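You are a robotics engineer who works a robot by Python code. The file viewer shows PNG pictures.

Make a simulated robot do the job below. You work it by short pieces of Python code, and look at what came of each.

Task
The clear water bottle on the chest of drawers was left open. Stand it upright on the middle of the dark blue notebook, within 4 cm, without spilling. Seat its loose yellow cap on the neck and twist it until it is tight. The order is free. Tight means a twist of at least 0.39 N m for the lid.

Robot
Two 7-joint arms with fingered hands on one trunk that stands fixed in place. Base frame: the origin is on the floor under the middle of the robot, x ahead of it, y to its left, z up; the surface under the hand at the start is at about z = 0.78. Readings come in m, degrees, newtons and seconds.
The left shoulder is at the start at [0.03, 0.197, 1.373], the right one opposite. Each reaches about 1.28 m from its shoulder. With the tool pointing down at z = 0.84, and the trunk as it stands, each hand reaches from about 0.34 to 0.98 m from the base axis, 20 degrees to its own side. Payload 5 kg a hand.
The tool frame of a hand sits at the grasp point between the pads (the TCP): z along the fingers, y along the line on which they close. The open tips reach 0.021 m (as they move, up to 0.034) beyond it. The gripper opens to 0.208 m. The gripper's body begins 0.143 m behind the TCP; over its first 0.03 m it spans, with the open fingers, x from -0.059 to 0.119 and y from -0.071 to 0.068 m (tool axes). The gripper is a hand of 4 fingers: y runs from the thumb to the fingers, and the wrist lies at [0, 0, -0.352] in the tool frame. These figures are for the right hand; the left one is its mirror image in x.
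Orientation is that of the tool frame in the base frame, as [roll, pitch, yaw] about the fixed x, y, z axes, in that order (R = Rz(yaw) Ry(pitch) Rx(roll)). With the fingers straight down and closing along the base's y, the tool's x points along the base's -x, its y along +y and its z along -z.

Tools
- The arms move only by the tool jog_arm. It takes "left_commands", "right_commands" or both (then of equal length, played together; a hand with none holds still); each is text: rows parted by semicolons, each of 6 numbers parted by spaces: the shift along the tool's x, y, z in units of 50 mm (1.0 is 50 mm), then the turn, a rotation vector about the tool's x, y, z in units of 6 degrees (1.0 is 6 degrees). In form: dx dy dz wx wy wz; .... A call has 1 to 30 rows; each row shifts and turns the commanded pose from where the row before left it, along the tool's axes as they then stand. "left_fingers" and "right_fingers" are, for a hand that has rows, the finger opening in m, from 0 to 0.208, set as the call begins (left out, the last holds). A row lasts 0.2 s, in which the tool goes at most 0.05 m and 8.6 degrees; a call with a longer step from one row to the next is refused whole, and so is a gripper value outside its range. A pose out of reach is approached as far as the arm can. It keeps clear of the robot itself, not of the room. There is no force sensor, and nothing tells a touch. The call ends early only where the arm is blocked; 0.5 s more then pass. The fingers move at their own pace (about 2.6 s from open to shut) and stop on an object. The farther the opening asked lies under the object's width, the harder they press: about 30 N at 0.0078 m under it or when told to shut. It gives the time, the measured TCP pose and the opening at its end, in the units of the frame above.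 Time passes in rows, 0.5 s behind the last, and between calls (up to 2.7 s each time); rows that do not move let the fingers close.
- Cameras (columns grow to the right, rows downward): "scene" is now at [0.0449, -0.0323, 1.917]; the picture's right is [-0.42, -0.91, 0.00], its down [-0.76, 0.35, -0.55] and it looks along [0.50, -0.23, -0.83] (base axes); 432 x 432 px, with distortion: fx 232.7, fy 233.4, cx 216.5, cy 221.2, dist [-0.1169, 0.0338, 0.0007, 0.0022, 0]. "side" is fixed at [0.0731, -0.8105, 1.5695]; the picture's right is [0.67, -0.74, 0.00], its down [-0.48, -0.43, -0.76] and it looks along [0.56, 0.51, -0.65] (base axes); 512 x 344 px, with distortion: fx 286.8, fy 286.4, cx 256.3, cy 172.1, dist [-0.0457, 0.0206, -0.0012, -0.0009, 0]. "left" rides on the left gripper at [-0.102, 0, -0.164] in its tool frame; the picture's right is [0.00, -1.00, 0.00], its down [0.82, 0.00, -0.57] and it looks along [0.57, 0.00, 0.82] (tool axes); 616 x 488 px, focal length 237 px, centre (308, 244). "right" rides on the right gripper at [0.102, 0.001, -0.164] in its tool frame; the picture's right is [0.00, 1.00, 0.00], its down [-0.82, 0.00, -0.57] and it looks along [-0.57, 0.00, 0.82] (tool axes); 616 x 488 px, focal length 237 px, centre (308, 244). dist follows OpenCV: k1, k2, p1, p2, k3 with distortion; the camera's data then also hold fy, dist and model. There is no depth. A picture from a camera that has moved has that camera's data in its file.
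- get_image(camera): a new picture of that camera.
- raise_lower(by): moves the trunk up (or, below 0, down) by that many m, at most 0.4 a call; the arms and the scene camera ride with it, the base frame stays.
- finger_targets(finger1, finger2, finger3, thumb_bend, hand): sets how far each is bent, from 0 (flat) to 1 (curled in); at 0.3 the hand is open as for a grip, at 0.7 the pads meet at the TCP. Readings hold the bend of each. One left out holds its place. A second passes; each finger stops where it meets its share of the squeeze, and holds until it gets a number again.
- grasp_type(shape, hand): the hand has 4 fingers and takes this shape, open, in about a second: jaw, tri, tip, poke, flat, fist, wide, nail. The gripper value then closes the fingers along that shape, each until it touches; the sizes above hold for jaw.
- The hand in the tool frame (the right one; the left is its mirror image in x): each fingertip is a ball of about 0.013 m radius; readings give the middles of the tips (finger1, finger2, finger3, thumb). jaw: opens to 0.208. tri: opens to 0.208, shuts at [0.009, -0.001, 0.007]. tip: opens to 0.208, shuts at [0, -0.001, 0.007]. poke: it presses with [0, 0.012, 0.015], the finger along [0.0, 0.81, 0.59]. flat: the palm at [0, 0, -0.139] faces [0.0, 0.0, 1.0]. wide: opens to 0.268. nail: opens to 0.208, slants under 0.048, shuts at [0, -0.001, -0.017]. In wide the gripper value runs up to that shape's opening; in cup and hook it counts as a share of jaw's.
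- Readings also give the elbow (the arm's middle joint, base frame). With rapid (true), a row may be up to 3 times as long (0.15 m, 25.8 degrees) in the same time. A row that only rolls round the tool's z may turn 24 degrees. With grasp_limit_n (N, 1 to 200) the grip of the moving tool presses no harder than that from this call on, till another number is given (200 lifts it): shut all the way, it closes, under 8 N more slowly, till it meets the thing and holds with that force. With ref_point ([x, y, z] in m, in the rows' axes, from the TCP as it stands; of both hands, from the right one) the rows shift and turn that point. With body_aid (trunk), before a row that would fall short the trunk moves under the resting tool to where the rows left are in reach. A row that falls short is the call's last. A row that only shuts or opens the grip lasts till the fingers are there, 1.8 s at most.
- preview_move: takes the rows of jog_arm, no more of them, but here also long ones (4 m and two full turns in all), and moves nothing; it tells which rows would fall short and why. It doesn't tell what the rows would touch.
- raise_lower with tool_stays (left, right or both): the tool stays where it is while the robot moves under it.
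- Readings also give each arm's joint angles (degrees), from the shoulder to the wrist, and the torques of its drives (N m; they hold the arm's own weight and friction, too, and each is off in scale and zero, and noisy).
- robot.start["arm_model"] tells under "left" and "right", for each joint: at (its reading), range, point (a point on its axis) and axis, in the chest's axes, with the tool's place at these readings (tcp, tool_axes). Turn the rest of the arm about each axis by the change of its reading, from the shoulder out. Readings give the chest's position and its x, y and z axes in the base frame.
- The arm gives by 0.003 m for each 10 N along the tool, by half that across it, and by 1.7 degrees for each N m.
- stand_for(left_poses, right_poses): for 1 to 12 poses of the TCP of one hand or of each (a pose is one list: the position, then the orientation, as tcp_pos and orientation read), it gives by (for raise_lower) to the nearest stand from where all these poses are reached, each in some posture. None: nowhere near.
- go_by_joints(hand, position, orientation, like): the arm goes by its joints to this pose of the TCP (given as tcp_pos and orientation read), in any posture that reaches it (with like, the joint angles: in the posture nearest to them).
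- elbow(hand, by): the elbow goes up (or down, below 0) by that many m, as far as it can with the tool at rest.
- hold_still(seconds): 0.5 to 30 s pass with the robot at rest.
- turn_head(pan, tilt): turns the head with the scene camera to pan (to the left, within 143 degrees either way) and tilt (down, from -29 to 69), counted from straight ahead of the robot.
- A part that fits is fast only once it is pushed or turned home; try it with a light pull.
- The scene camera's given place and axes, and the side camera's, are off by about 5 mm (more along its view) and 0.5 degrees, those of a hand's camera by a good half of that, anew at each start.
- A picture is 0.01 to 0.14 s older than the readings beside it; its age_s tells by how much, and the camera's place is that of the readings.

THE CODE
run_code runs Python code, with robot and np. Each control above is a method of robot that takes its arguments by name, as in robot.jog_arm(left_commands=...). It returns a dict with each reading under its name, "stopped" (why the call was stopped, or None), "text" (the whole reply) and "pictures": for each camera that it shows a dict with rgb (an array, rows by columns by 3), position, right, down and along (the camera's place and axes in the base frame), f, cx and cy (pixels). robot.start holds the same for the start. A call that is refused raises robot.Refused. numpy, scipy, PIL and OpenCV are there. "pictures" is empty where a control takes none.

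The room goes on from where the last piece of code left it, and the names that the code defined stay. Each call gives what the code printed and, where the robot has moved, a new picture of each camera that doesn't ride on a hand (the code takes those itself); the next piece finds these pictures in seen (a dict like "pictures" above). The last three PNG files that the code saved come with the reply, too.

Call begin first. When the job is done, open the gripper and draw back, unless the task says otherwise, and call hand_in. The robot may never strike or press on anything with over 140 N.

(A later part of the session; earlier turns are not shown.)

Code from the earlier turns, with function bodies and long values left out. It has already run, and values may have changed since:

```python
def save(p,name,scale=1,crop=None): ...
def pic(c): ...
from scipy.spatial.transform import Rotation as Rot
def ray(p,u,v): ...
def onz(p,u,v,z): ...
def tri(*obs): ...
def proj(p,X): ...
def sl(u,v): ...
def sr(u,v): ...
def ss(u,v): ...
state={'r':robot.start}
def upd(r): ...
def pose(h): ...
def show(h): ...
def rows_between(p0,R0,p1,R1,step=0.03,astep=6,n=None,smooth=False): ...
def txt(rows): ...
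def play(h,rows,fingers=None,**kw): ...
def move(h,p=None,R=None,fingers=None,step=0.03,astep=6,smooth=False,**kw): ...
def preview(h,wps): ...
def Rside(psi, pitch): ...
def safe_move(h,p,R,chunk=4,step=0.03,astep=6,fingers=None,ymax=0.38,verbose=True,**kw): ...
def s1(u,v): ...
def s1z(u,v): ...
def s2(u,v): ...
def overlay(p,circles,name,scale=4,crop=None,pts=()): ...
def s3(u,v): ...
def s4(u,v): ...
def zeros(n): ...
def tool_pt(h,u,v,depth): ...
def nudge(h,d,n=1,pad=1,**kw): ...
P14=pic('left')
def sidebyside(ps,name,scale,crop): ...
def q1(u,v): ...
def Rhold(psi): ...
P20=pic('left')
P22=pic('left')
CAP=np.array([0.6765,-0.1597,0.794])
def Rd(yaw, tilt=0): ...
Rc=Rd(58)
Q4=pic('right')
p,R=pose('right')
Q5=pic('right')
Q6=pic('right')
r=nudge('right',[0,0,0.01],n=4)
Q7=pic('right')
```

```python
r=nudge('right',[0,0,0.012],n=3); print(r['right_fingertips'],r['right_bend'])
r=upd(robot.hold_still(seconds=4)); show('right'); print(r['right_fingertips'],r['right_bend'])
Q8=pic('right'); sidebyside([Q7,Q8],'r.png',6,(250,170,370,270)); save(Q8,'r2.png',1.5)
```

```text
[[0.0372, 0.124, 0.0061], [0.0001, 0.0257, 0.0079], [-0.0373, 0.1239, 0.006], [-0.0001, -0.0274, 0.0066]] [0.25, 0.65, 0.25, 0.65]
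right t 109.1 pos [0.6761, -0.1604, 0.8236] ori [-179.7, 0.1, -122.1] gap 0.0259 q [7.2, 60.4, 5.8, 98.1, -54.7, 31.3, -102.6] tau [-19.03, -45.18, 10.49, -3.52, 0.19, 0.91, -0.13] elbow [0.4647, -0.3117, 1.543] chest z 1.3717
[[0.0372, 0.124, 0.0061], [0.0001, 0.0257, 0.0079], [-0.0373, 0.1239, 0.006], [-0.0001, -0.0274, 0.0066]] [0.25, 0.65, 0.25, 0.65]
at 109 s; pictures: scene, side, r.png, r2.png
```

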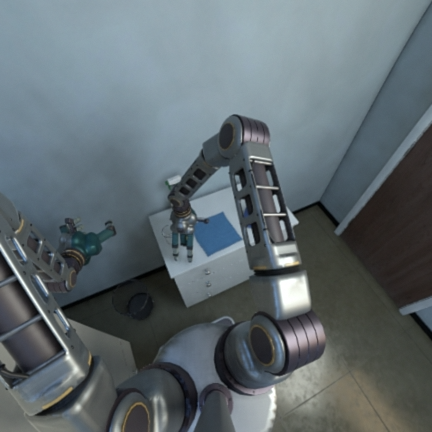

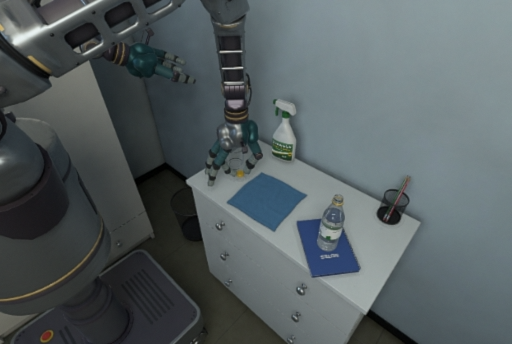

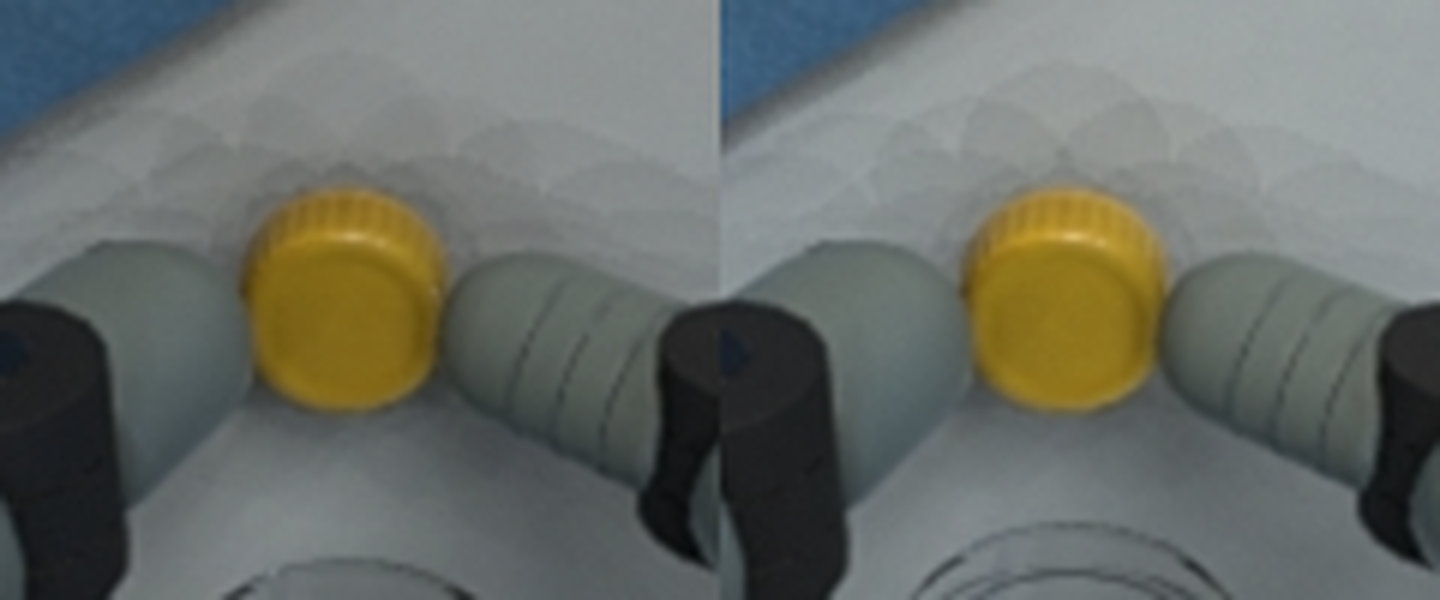

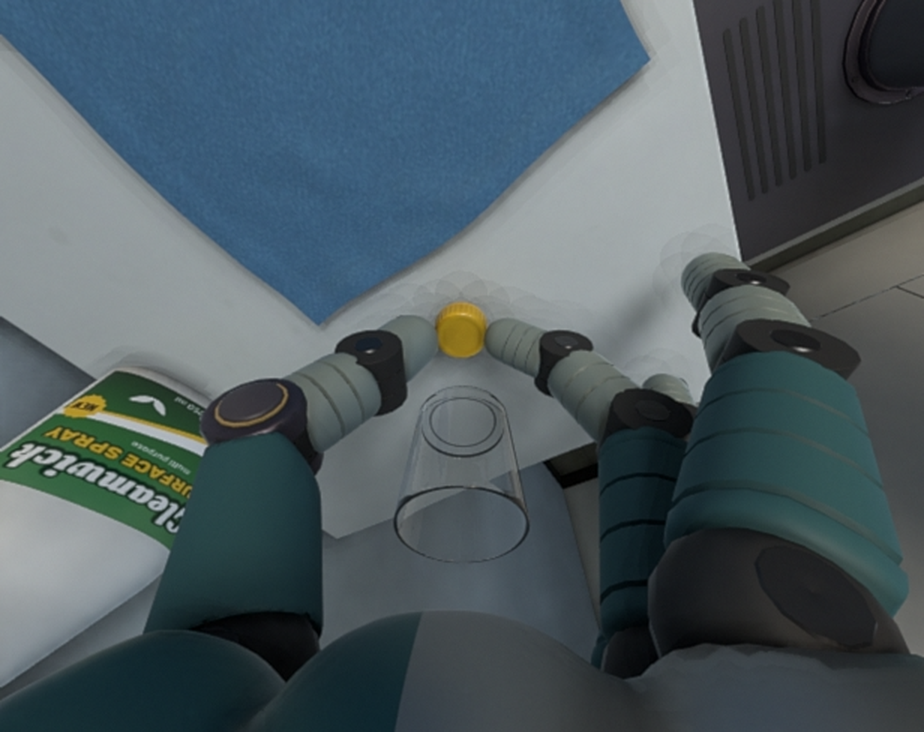

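```python
move('right',[0.672,-0.17,0.93],Rc,step=0.025,smooth=True)
move('right',[0.65,-0.33,1.09],Rd(30),step=0.03,smooth=True); show('right')
Rs=Rd(-20)
move('right',[0.628,-0.597,1.10],Rs,step=0.03,smooth=True); show('right')
Q9=pic('right'); save(Q9,'r.png',2)
print(state['r']['text'])
```

```text
right t 113.7 pos [0.6506, -0.33, 1.09] ori [179.4, 0.0, -149.6] gap 0.0259 q [18.5, 30.6, 11.8, 104.0, -35.0, 48.5, -104.6] tau [-16.17, -40.53, 10.47, -10.7, 0.27, 1.0, -0.11] elbow [0.2981, -0.407, 1.7097] chest z 1.371
right t 117.7 pos [0.6275, -0.5954, 1.1014] ori [-179.5, 0.3, 159.7] gap 0.0259 q [30.7, 29.9, 1.0, 89.3, -23.3, 52.2, -86.5] tau [-15.28, -45.7, 7.21, -13.09, 0.23, 0.91, -0.15] elbow [0.2677, -0.4614, 1.6946] chest z 1.372
time_s: 117.7
left_tcp_pos: [0.738, 0.2195, 1.1009]
left_orientation: [179.7, 60.3, 164.9]
left_finger_gap: 0.0993
left_shape: jaw
left_bend: [0.51, 0.51, 0.51, 0.51]
left_fingertips: [[-0.037, 0.0628, 0.0092], [0.0008, 0.0634, 0.0083], [0.0371, 0.0622, 0.0088], [-0.0005, -0.0649, 0.0058]]
left_joint angles: [-18.6, 42.6, -40.8, 135.3, -31.7, -59.4, 99.5]
left_joint torques: [-14.43, -47.0, -0.69, -8.46, 0.0, -6.42, -0.18]
left_elbow: [0.3702, 0.2299, 1.7101]
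right_tcp_pos: [0.6275, -0.5954, 1.1014]
right_orientation: [-179.5, 0.3, 159.7]
right_finger_gap: 0.0259
right_shape: tip
right_bend: [0.25, 0.65, 0.25, 0.65]
right_fingertips: [[0.0372, 0.124, 0.0061], [0.0001, 0.0257, 0.0079], [-0.0373, 0.1239, 0.006], [-0.0001, -0.0274, 0.0066]]
right_joint angles: [30.7, 29.9, 1.0, 89.3, -23.3, 52.2, -86.5]
right_joint torques: [-15.28, -45.7, 7.21, -13.09, 0.23, 0.91, -0.15]
right_elbow: [0.2677, -0.4614, 1.6946]
right joints allow a turn about the tool's z of: [320.0, -100.0]
trunk travel left (down, up): [-0.225, 0.265]
chest position: [0.005, -0.0024, 1.372]
chest axes: [[1.0, 0.0, -0.0037], [0.0, 1.0, 0.0012], [0.0037, -0.0012, 1.0]]
head pan, tilt: [-24.6, 56.1]
at 118 s; pictures: scene, side, r.png
```

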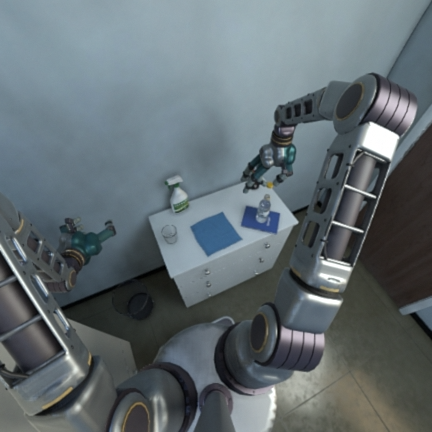

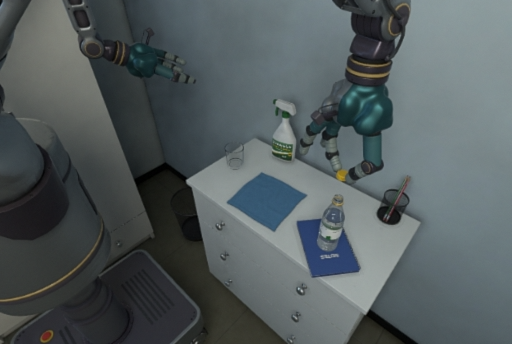

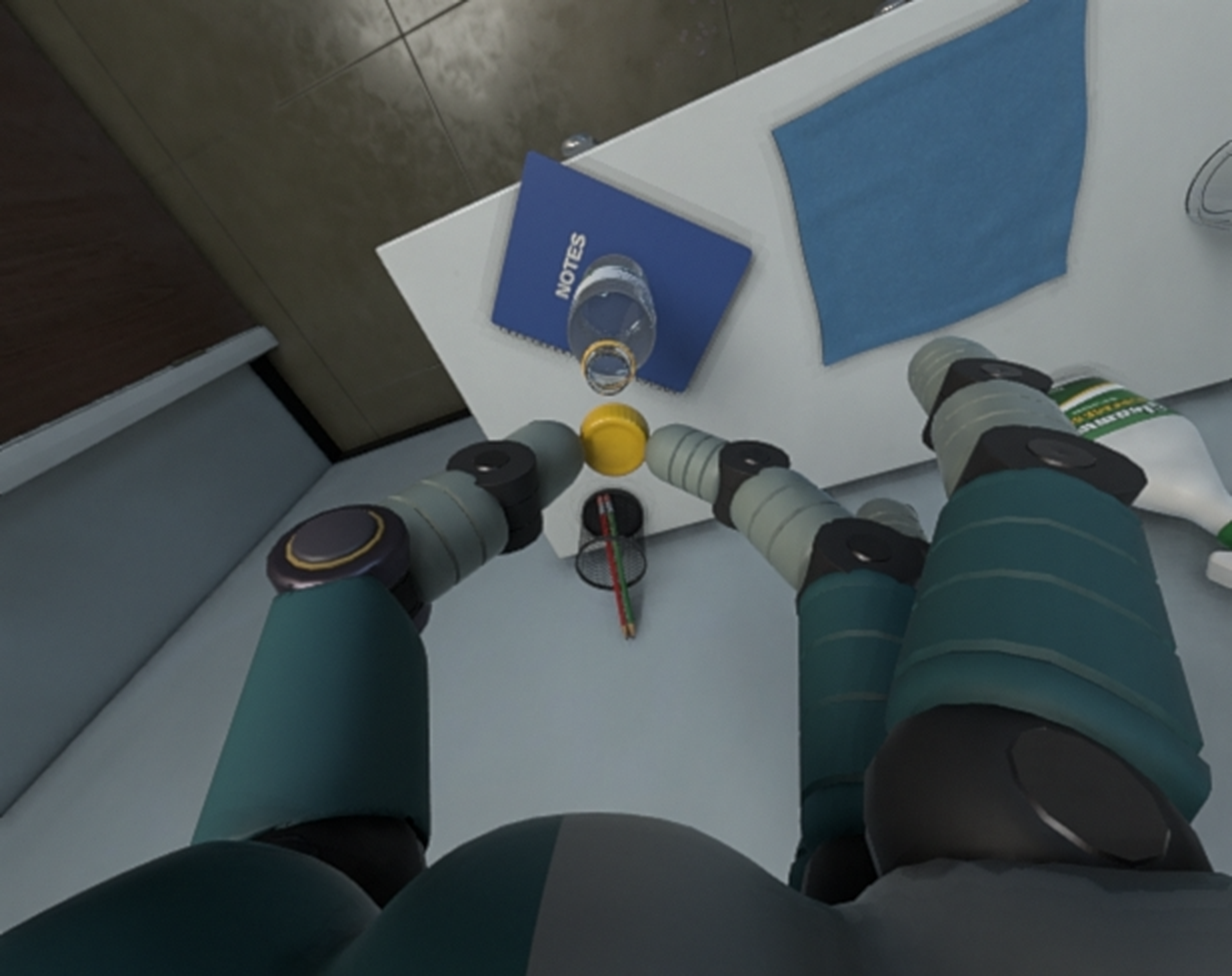

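```python
m=tri((P22,638/2,124/2),(Q9,608/2,372/2),(P20,230+(760-480)/3,30+69/3)); print(m)
BN=m[0].copy()
Rh=Rside(-65,3); zh=Rh.apply([0,0,1])
H=np.array([BN[0],BN[1],0.886])-0.0055*zh
preview('left',[([0.68,-0.02,1.08],Rside(-30,22)),([0.58,-0.36,0.97],Rside(-60,10)),(H-0.08*zh,Rh),(H,Rh)])
safe_move('left',[0.68,-0.02,1.08],Rside(-30,22),chunk=7,step=0.04)
safe_move('left',[0.58,-0.36,0.97],Rside(-60,10),chunk=10,step=0.04)
move('left',H-0.08*zh,Rh,step=0.025,fingers=0.09); show('left')
P23=pic('left'); save(P23,'l.png',2)
```

```text
(array([ 0.6272, -0.6018,  1.0046]), array([0.0005, 0.0014, 0.0017]))
every row is in reach
left fingertips at the last pose, as now bent (base frame): [[0.69, -0.581, 0.923], [0.689, -0.578, 0.886], [0.688, -0.576, 0.849], [0.572, -0.631, 0.887]]
[0.6798, -0.0205, 1.0796] [0.4029, 0.1127, 1.6573] [-27.8, 55.5, -28.5, 139.7, -20.3, -76.6, 90.5]
[0.5812, -0.3614, 0.9681] [0.4267, -0.0536, 1.4757] [-35.4, 83.7, -14.9, 115.2, -27.0, -86.4, 84.3]
left t 125.1 pos [0.5924, -0.5236, 0.8905] ori [-177.4, 86.8, 117.6] gap 0.0901 q [-37.4, 100.4, -9.3, 86.0, -26.2, -78.7, 86.8] tau [-14.62, -73.77, 5.25, -12.33, -0.67, -7.55, -0.04] elbow [0.4027, -0.1067, 1.3444] chest z 1.3704
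at 125 s; pictures: scene, side, l.png
```

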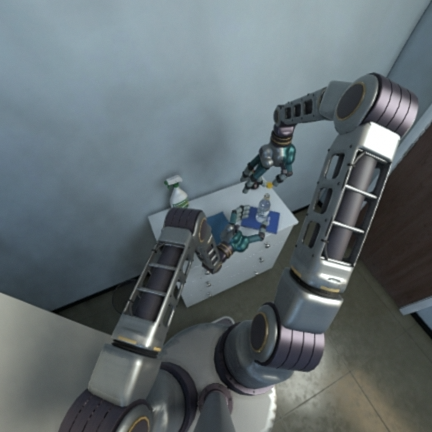

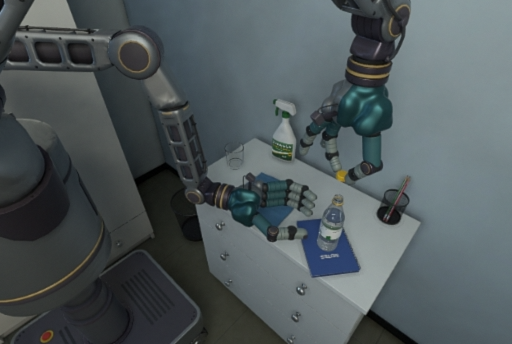

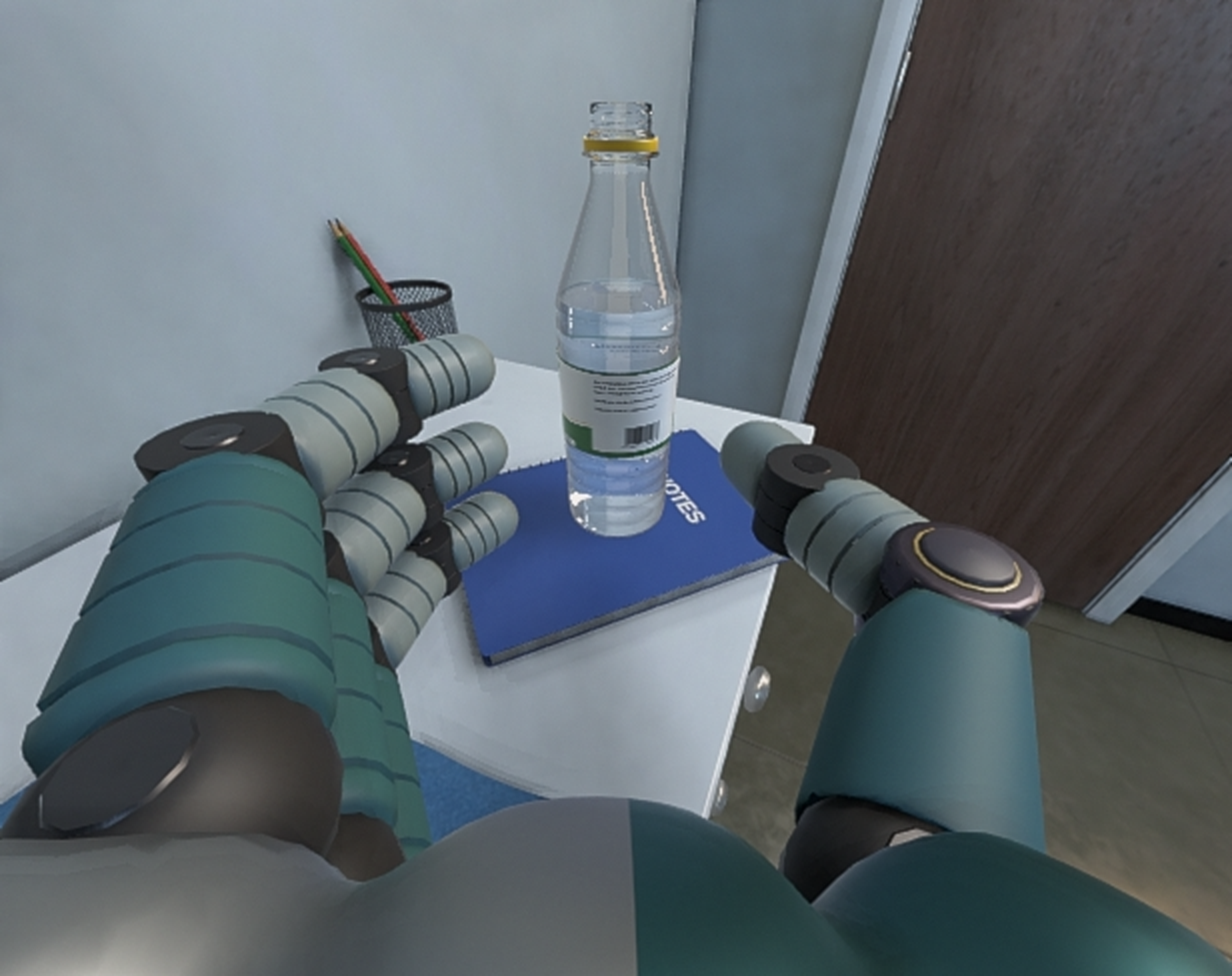

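```python
move('left',H-0.02*zh,Rh,step=0.015); 
move('left',H,Rh,step=0.008); show('left')
P24=pic('left'); Q10=pic('right')
save(P24,'l.png',2); save(Q10,'r.png',6,(220,100,400,260))
```

```text
left t 128.2 pos [0.6232, -0.5974, 0.887] ori [178.0, 86.9, 113.2] gap 0.0901 q [-39.0, 104.7, -7.2, 71.8, -24.8, -68.7, 89.0] tau [-14.54, -75.48, 4.59, -14.04, -0.4, -7.37, -0.2] elbow [0.3834, -0.1199, 1.319] chest z 1.3749
at 128 s; pictures: scene, side, l.png, r.png
```

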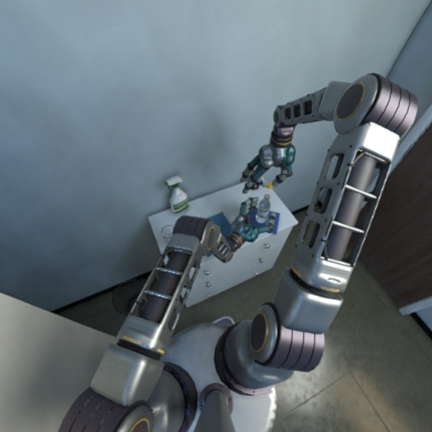

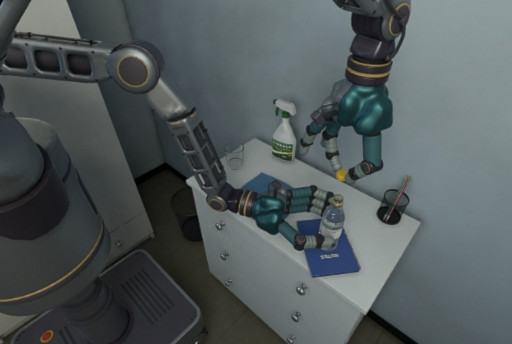

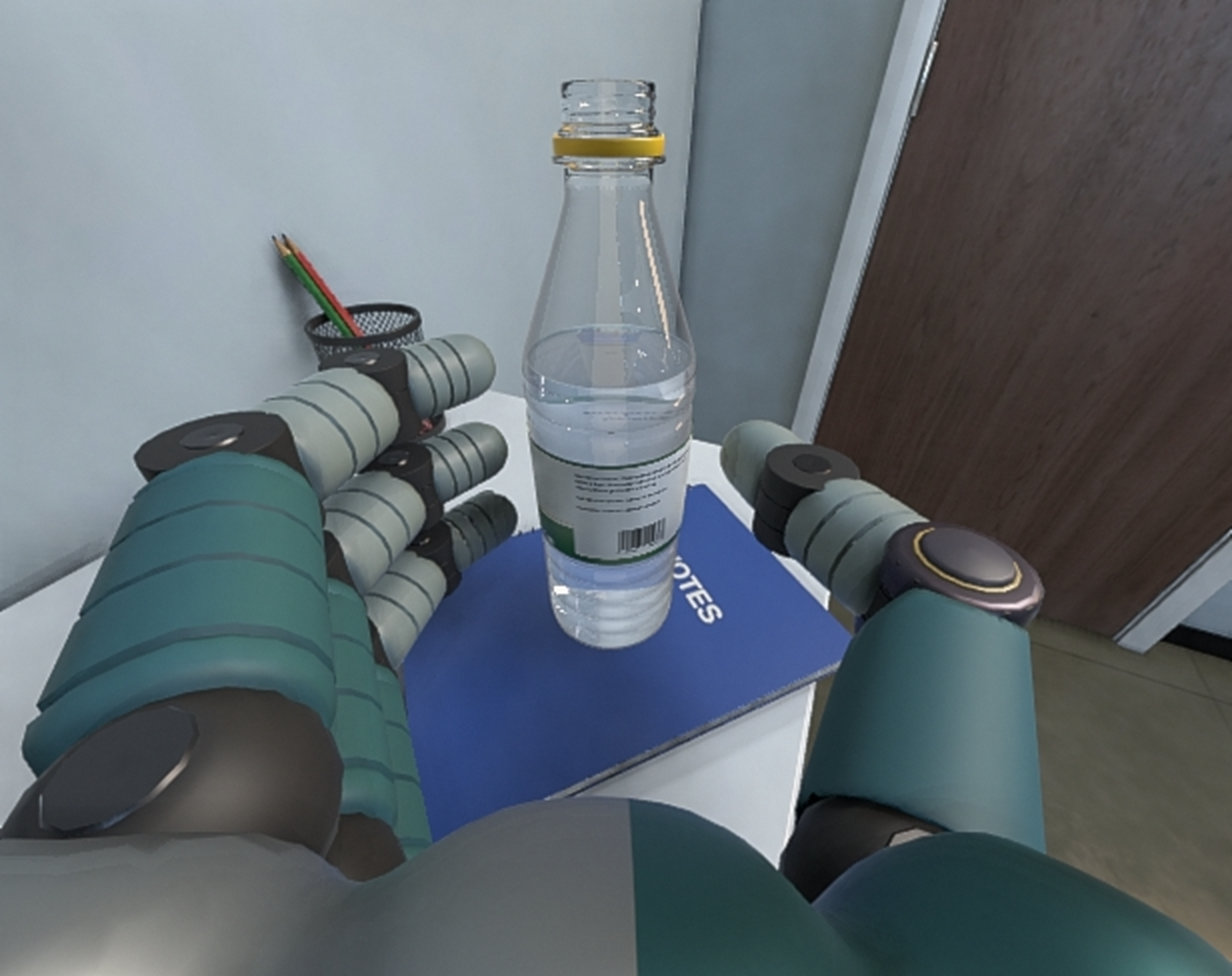

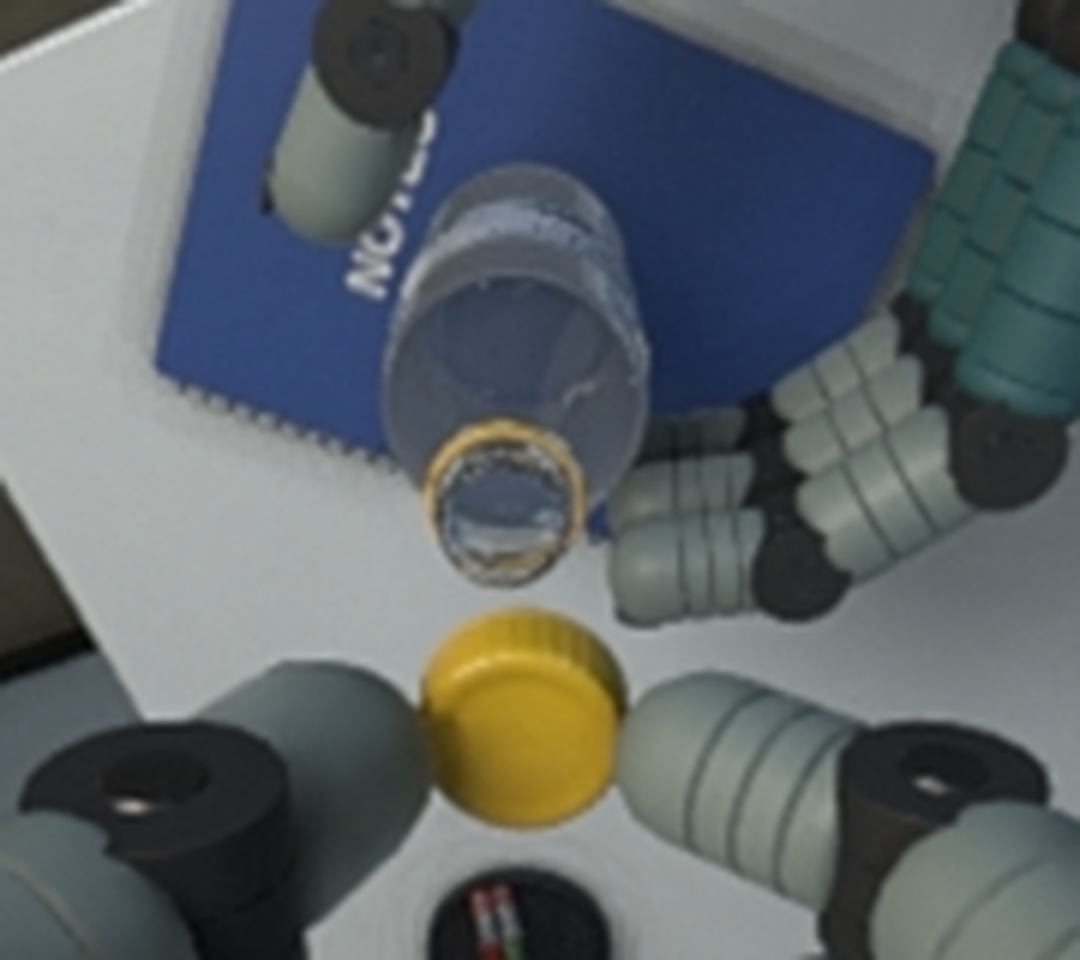

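```python
r=upd(robot.jog_arm(left_commands='0 0.02 0 0 0 0; '+zeros(8),left_fingers=0.0))
show('left'); print(r['left_fingertips'],r['right_fingertips'])
P25=pic('left'); Q11=pic('right')
sidebyside([P24,P25],'l.png',3,(230,10,390,330)); save(Q11,'r.png',12,(270,150,345,250))
```

```text
left t 130.5 pos [0.6253, -0.5966, 0.8879] ori [179.2, 86.8, 114.4] gap 0.0569 q [-38.9, 104.7, -7.2, 71.7, -25.0, -68.6, 89.2] tau [-14.1, -74.56, 4.03, -13.02, -0.46, -7.01, -0.1] elbow [0.3855, -0.1247, 1.317] chest z 1.3749
[[-0.0381, 0.0391, 0.0081], [0.0001, 0.0388, 0.0081], [0.0364, 0.0387, 0.0076], [-0.0001, -0.0439, 0.0046]] [[0.0372, 0.124, 0.0061], [0.0001, 0.0257, 0.0079], [-0.0373, 0.1239, 0.006], [-0.0001, -0.0274, 0.0066]]
at 131 s; pictures: scene, side, l.png, r.png
```

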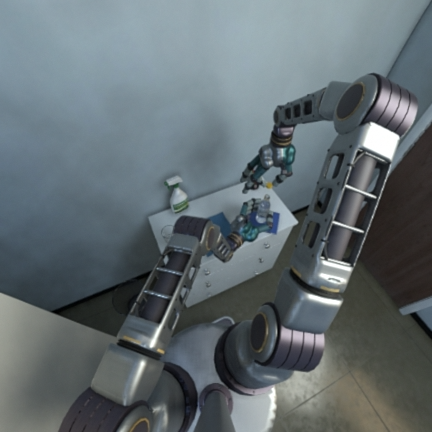

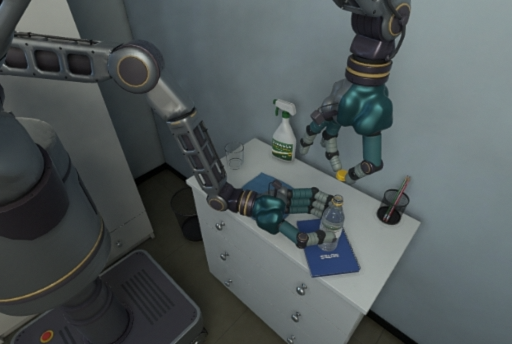

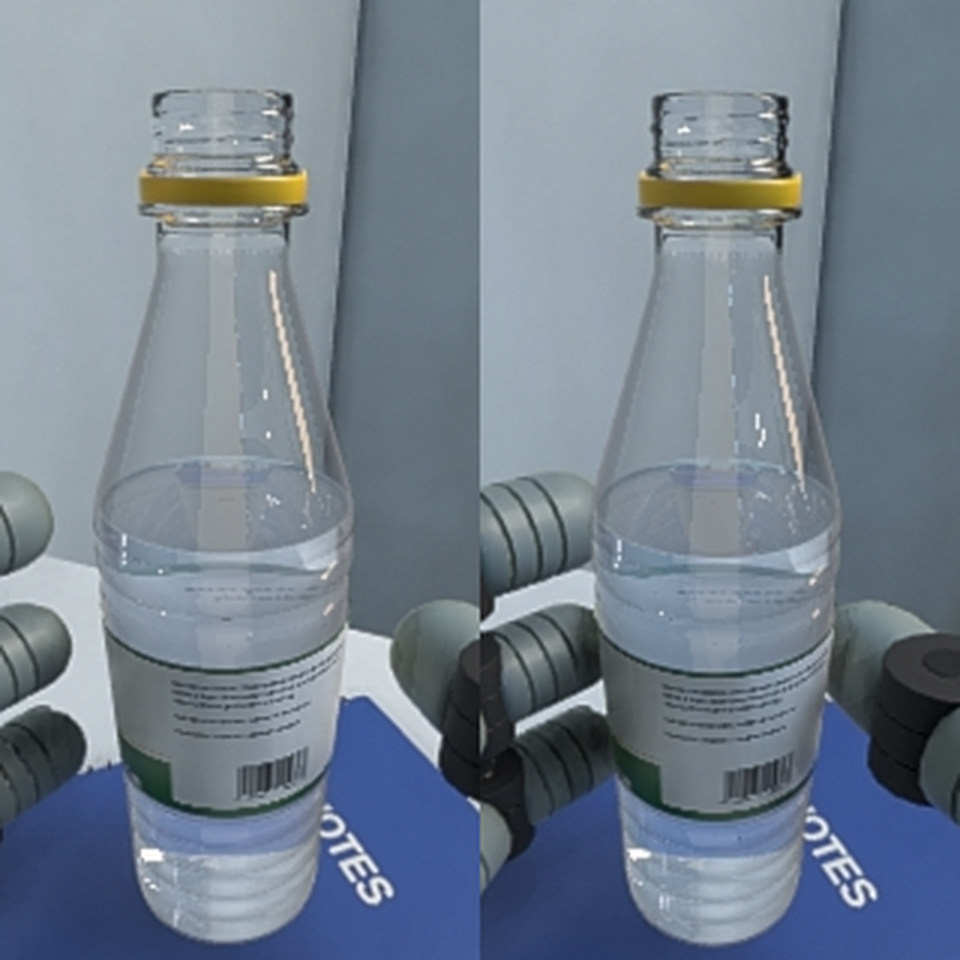

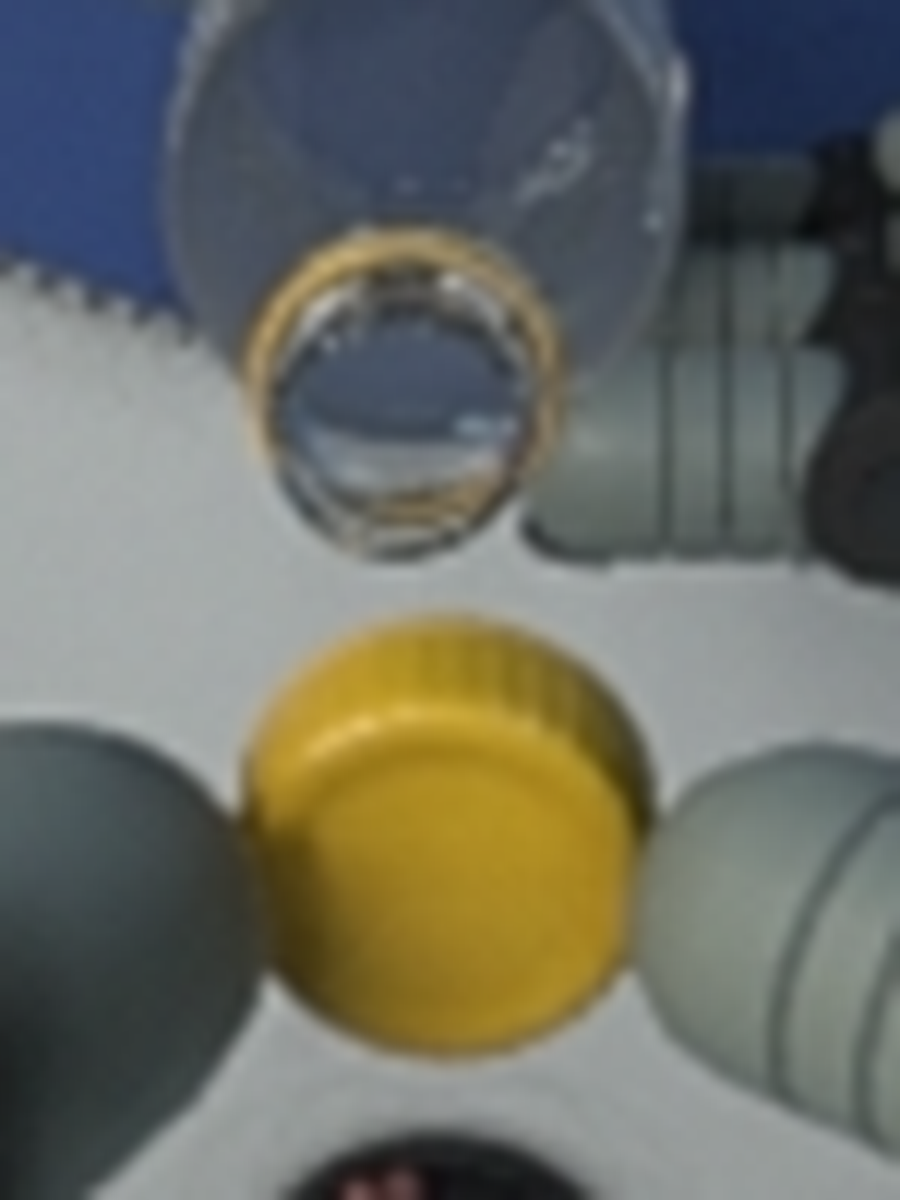

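```python
print(tri((Q11,303.5,185.7),(P25,310,42)))
M=onz(Q11,303.5,185.7,1.005); print(M)
capT=np.array([0.002,0.0005,0.0238])  # centre of cap's lower rim in tool frame
move('right',M+[0,0,0.03]-Rs.apply(capT),Rs,step=0.015); show('right')
Q12=pic('right')
p,R=pose('right')
r=nudge('right',[0,0,(M[2]+0.008+0.0238)-p[2]],n=3); show('right')
Q13=pic('right'); P26=pic('left')
sidebyside([Q12,Q13],'r.png',9,(270,160,345,250)); save(P26,'l.png',8,(240,0,380,100))
```

```text
(array([ 0.6257, -0.6022,  1.0054]), array([0.0007, 0.0007]))
[ 0.6251 -0.6025  1.005 ]
right t 131.6 pos [0.627, -0.6041, 1.0594] ori [179.9, 0.1, 160.2] gap 0.0259 q [32.8, 33.0, 1.7, 89.3, -23.9, 49.0, -87.2] tau [-16.19, -46.94, 7.18, -11.33, 0.13, 0.8, -0.04] elbow [0.2799, -0.4755, 1.6753] chest z 1.3749
right t 132.5 pos [0.6277, -0.6039, 1.0366] ori [179.9, 0.2, 160.2] gap 0.0259 q [33.0, 34.7, 1.3, 89.4, -24.4, 47.0, -86.9] tau [-16.26, -47.69, 8.07, -11.38, 0.25, 0.73, -0.05] elbow [0.2898, -0.4786, 1.6617] chest z 1.3749
at 133 s; pictures: scene, side, r.png, l.png
```

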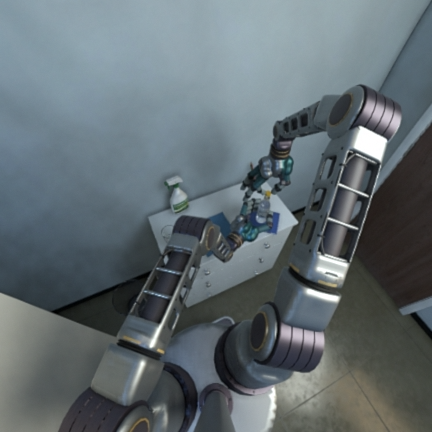

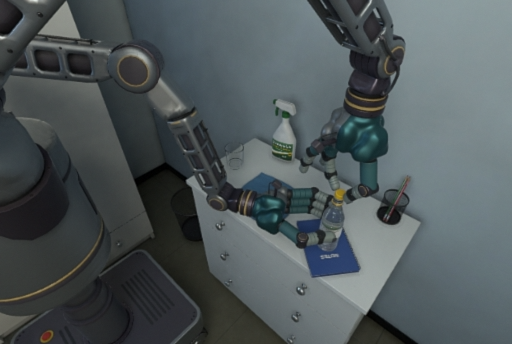

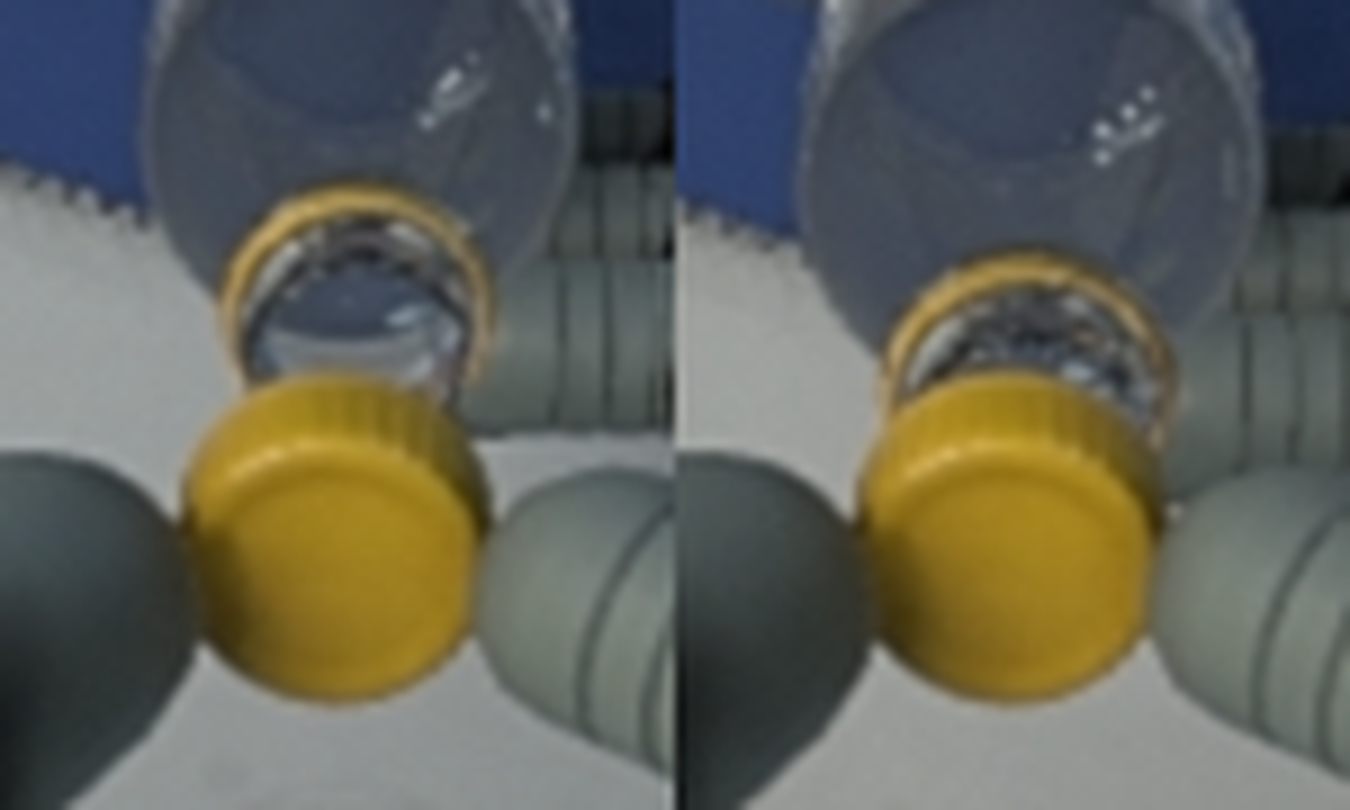

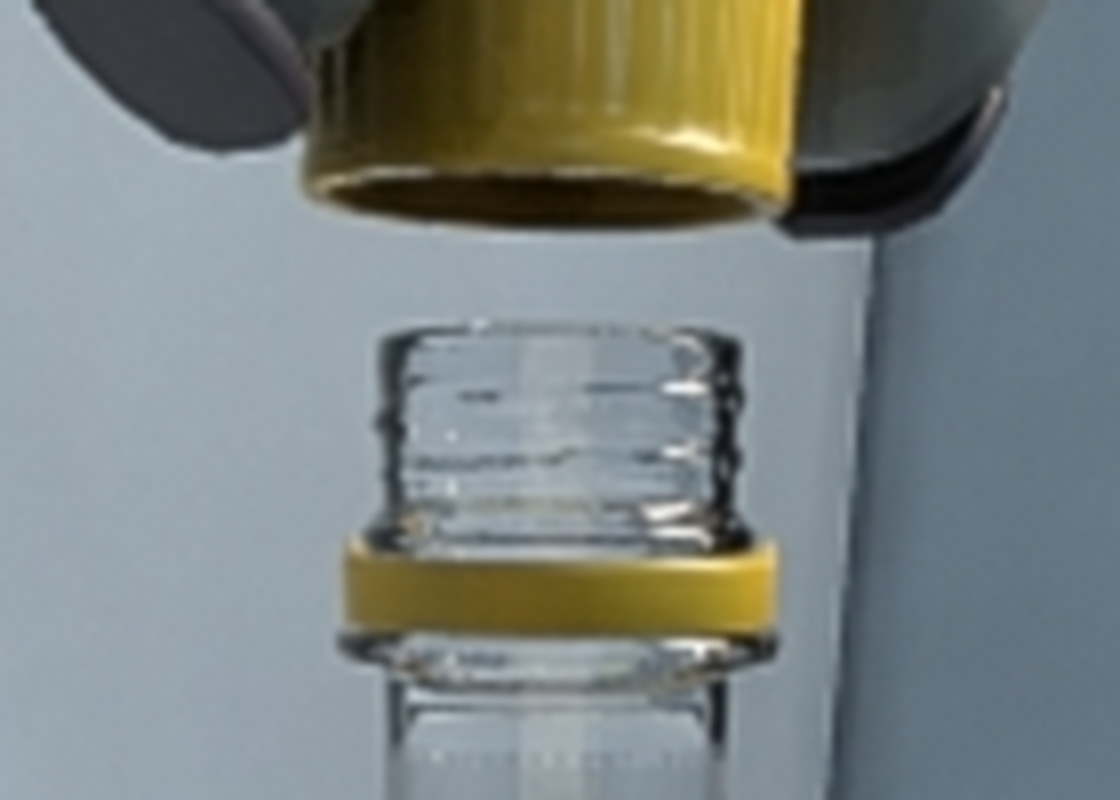

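```python
def twist_rows(p,R,centre,rotvec,shift,n):
    rows=[];rotvec=np.radians(np.array(rotvec,float));shift=np.array(shift,float)
    prev=(p,R)
    for i in range(1,n+1):
        D=Rot.from_rotvec(rotvec*i/n)
        cur=(centre+D.apply(p-centre)+shift*i/n,D*R)
        rows+=rows_between(prev[0],prev[1],cur[0],cur[1],n=1);prev=cur
    return rows
p,R=pose('right')
capT=np.array([0.0012,0.0005,0.0238])
c=p+R.apply(capT)
sh=R.apply([0.003,0.0021,0]); sh[2]=-0.003
play('right',twist_rows(p,R,c,-1.3*np.array([0.423,-0.906,0]),sh,3)+[np.zeros(6)]*2); show('right')
def look():
    global Qa,Pa
    Qa=pic('right'); Pa=pic('left')
    save(Qa,'r.png',10,(262,165,352,250)); save(Pa,'l.png',8,(240,0,380,100))
look()
```

```text
right t 133.8 pos [0.6259, -0.6009, 1.0336] ori [-179.3, -1.0, 160.1] gap 0.0259 q [32.1, 35.5, 0.7, 88.8, -25.0, 48.3, -85.9] tau [-15.28, -48.57, 7.11, -11.68, 0.2, 0.95, -0.2] elbow [0.2944, -0.4794, 1.6643] chest z 1.3749
at 134 s; pictures: scene, side, r.png, l.png
```

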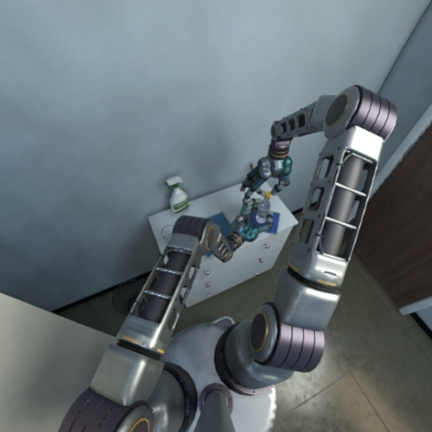

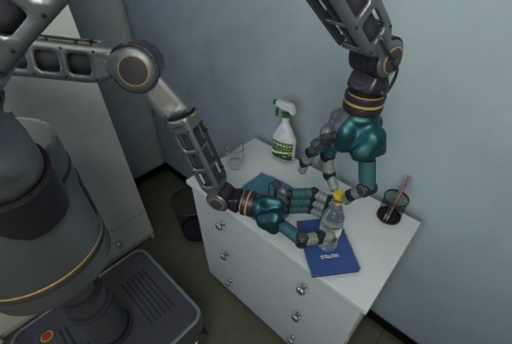

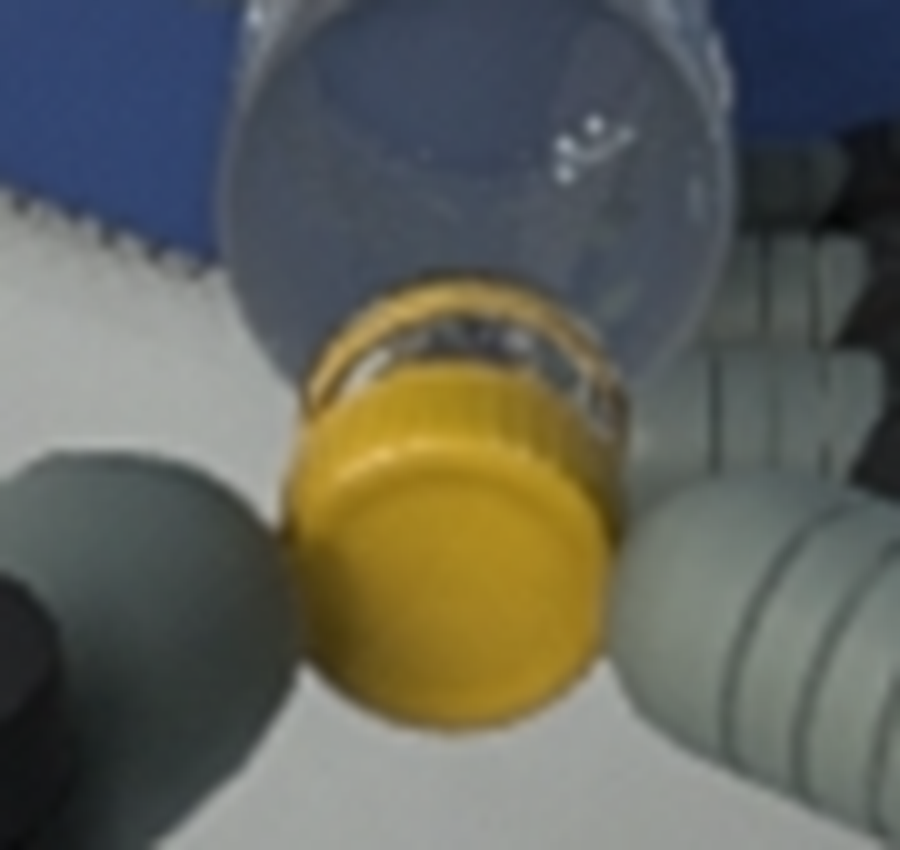

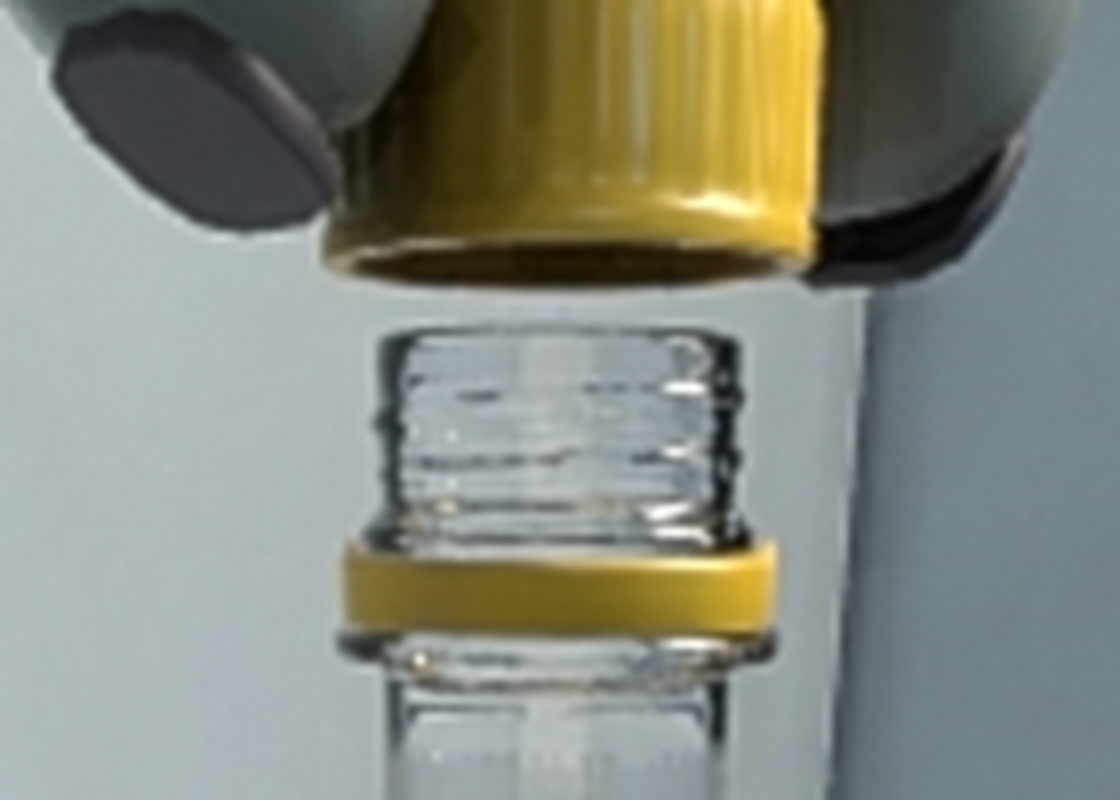

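```python
p,R=pose('right')
r=nudge('right',R.apply([0,0.0008,0])+[0,0,-0.002]); print(r['right_tcp_pos'],r['right_joint torques'])
seq=[pic('left')]
for i in range(3):
    r=nudge('right',[0,0,-0.002]); print(r['right_tcp_pos'],r['right_joint torques'],r['right_finger_gap'])
    seq.append(pic('left'))
    if r['right_joint torques'][1]>-45: break
look(); sidebyside(seq,'l.png',4,(260,0,360,100))
```

```text
[0.6241, -0.6012, 1.0313] [-16.23, -49.08, 6.75, -11.12, 0.17, 0.88, -0.05]
[0.6245, -0.5994, 1.0299] [-15.53, -48.17, 7.18, -10.26, 0.02, 0.78, 0.01] 0.026
[0.6254, -0.6012, 1.0278] [-14.98, -48.07, 7.56, -11.12, 0.27, 1.01, -0.14] 0.026
[0.625, -0.5999, 1.0268] [-15.97, -48.89, 7.86, -10.95, 0.24, 0.85, -0.06] 0.026
at 136 s; pictures: scene, side, r.png, l.png
```

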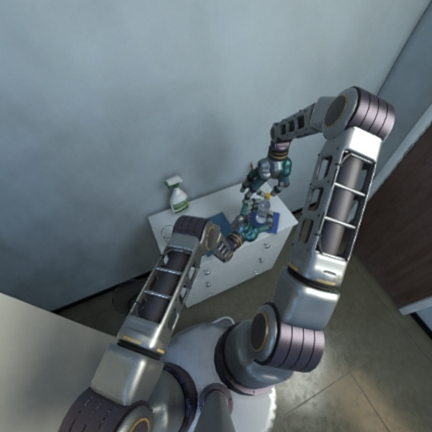

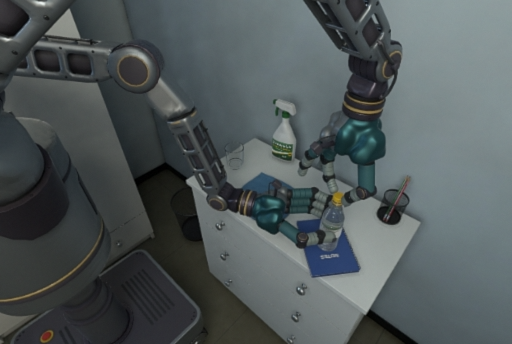

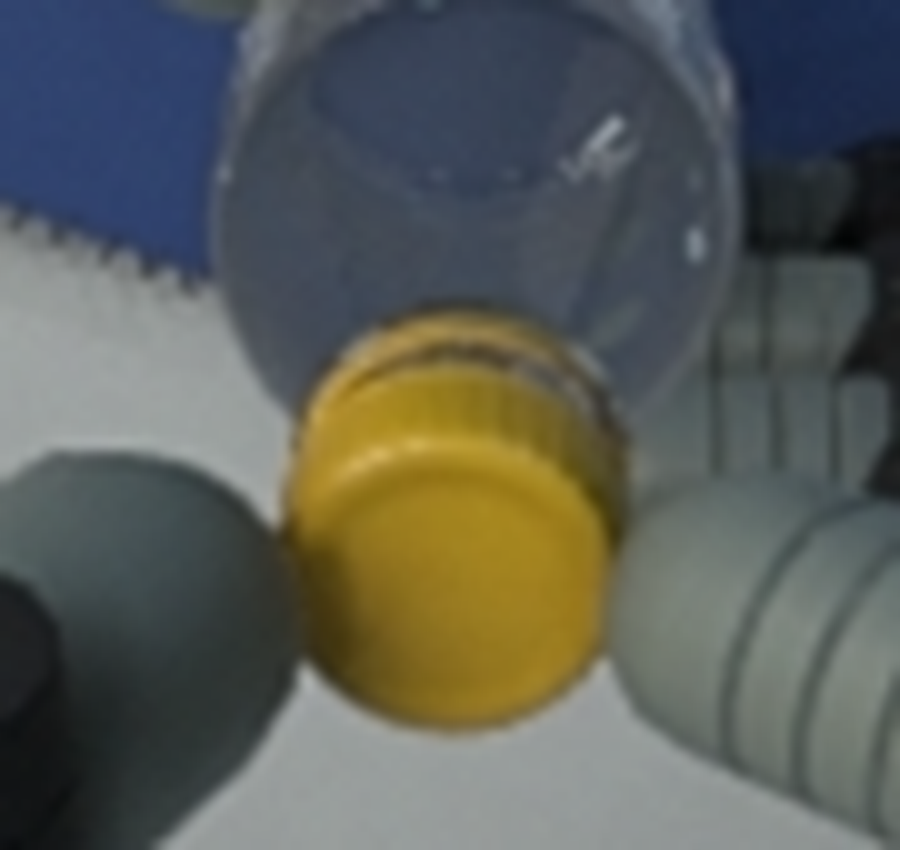

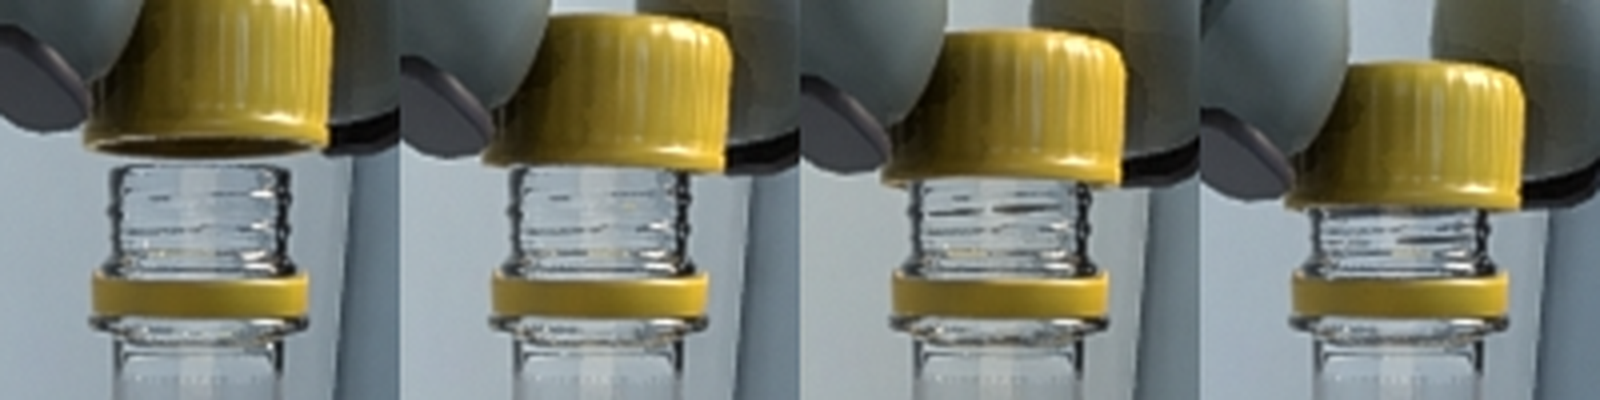

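```python
seq=[]
for i in range(4):
    r=nudge('right',[0,0,-0.0013]); print(r['right_tcp_pos'],r['right_joint torques'],r['right_finger_gap'])
    seq.append(pic('left'))
    if r['right_joint torques'][1]>-46: break
look(); sidebyside(seq,'l.png',4,(260,0,360,100))
```

```text
[0.6253, -0.6009, 1.0241] [-15.57, -48.08, 7.15, -10.65, 0.09, 0.9, -0.14] 0.026
[0.6258, -0.6009, 1.0246] [-15.75, -47.81, 6.62, -9.84, 0.13, 0.78, 0.0] 0.0261
[0.6255, -0.6011, 1.0243] [-14.74, -46.78, 6.39, -8.69, 0.21, 1.02, -0.09] 0.0261
[0.6247, -0.6008, 1.0227] [-15.22, -45.27, 7.38, -9.84, 0.09, 0.75, -0.17] 0.0259
at 138 s; pictures: scene, side, r.png, l.png
```

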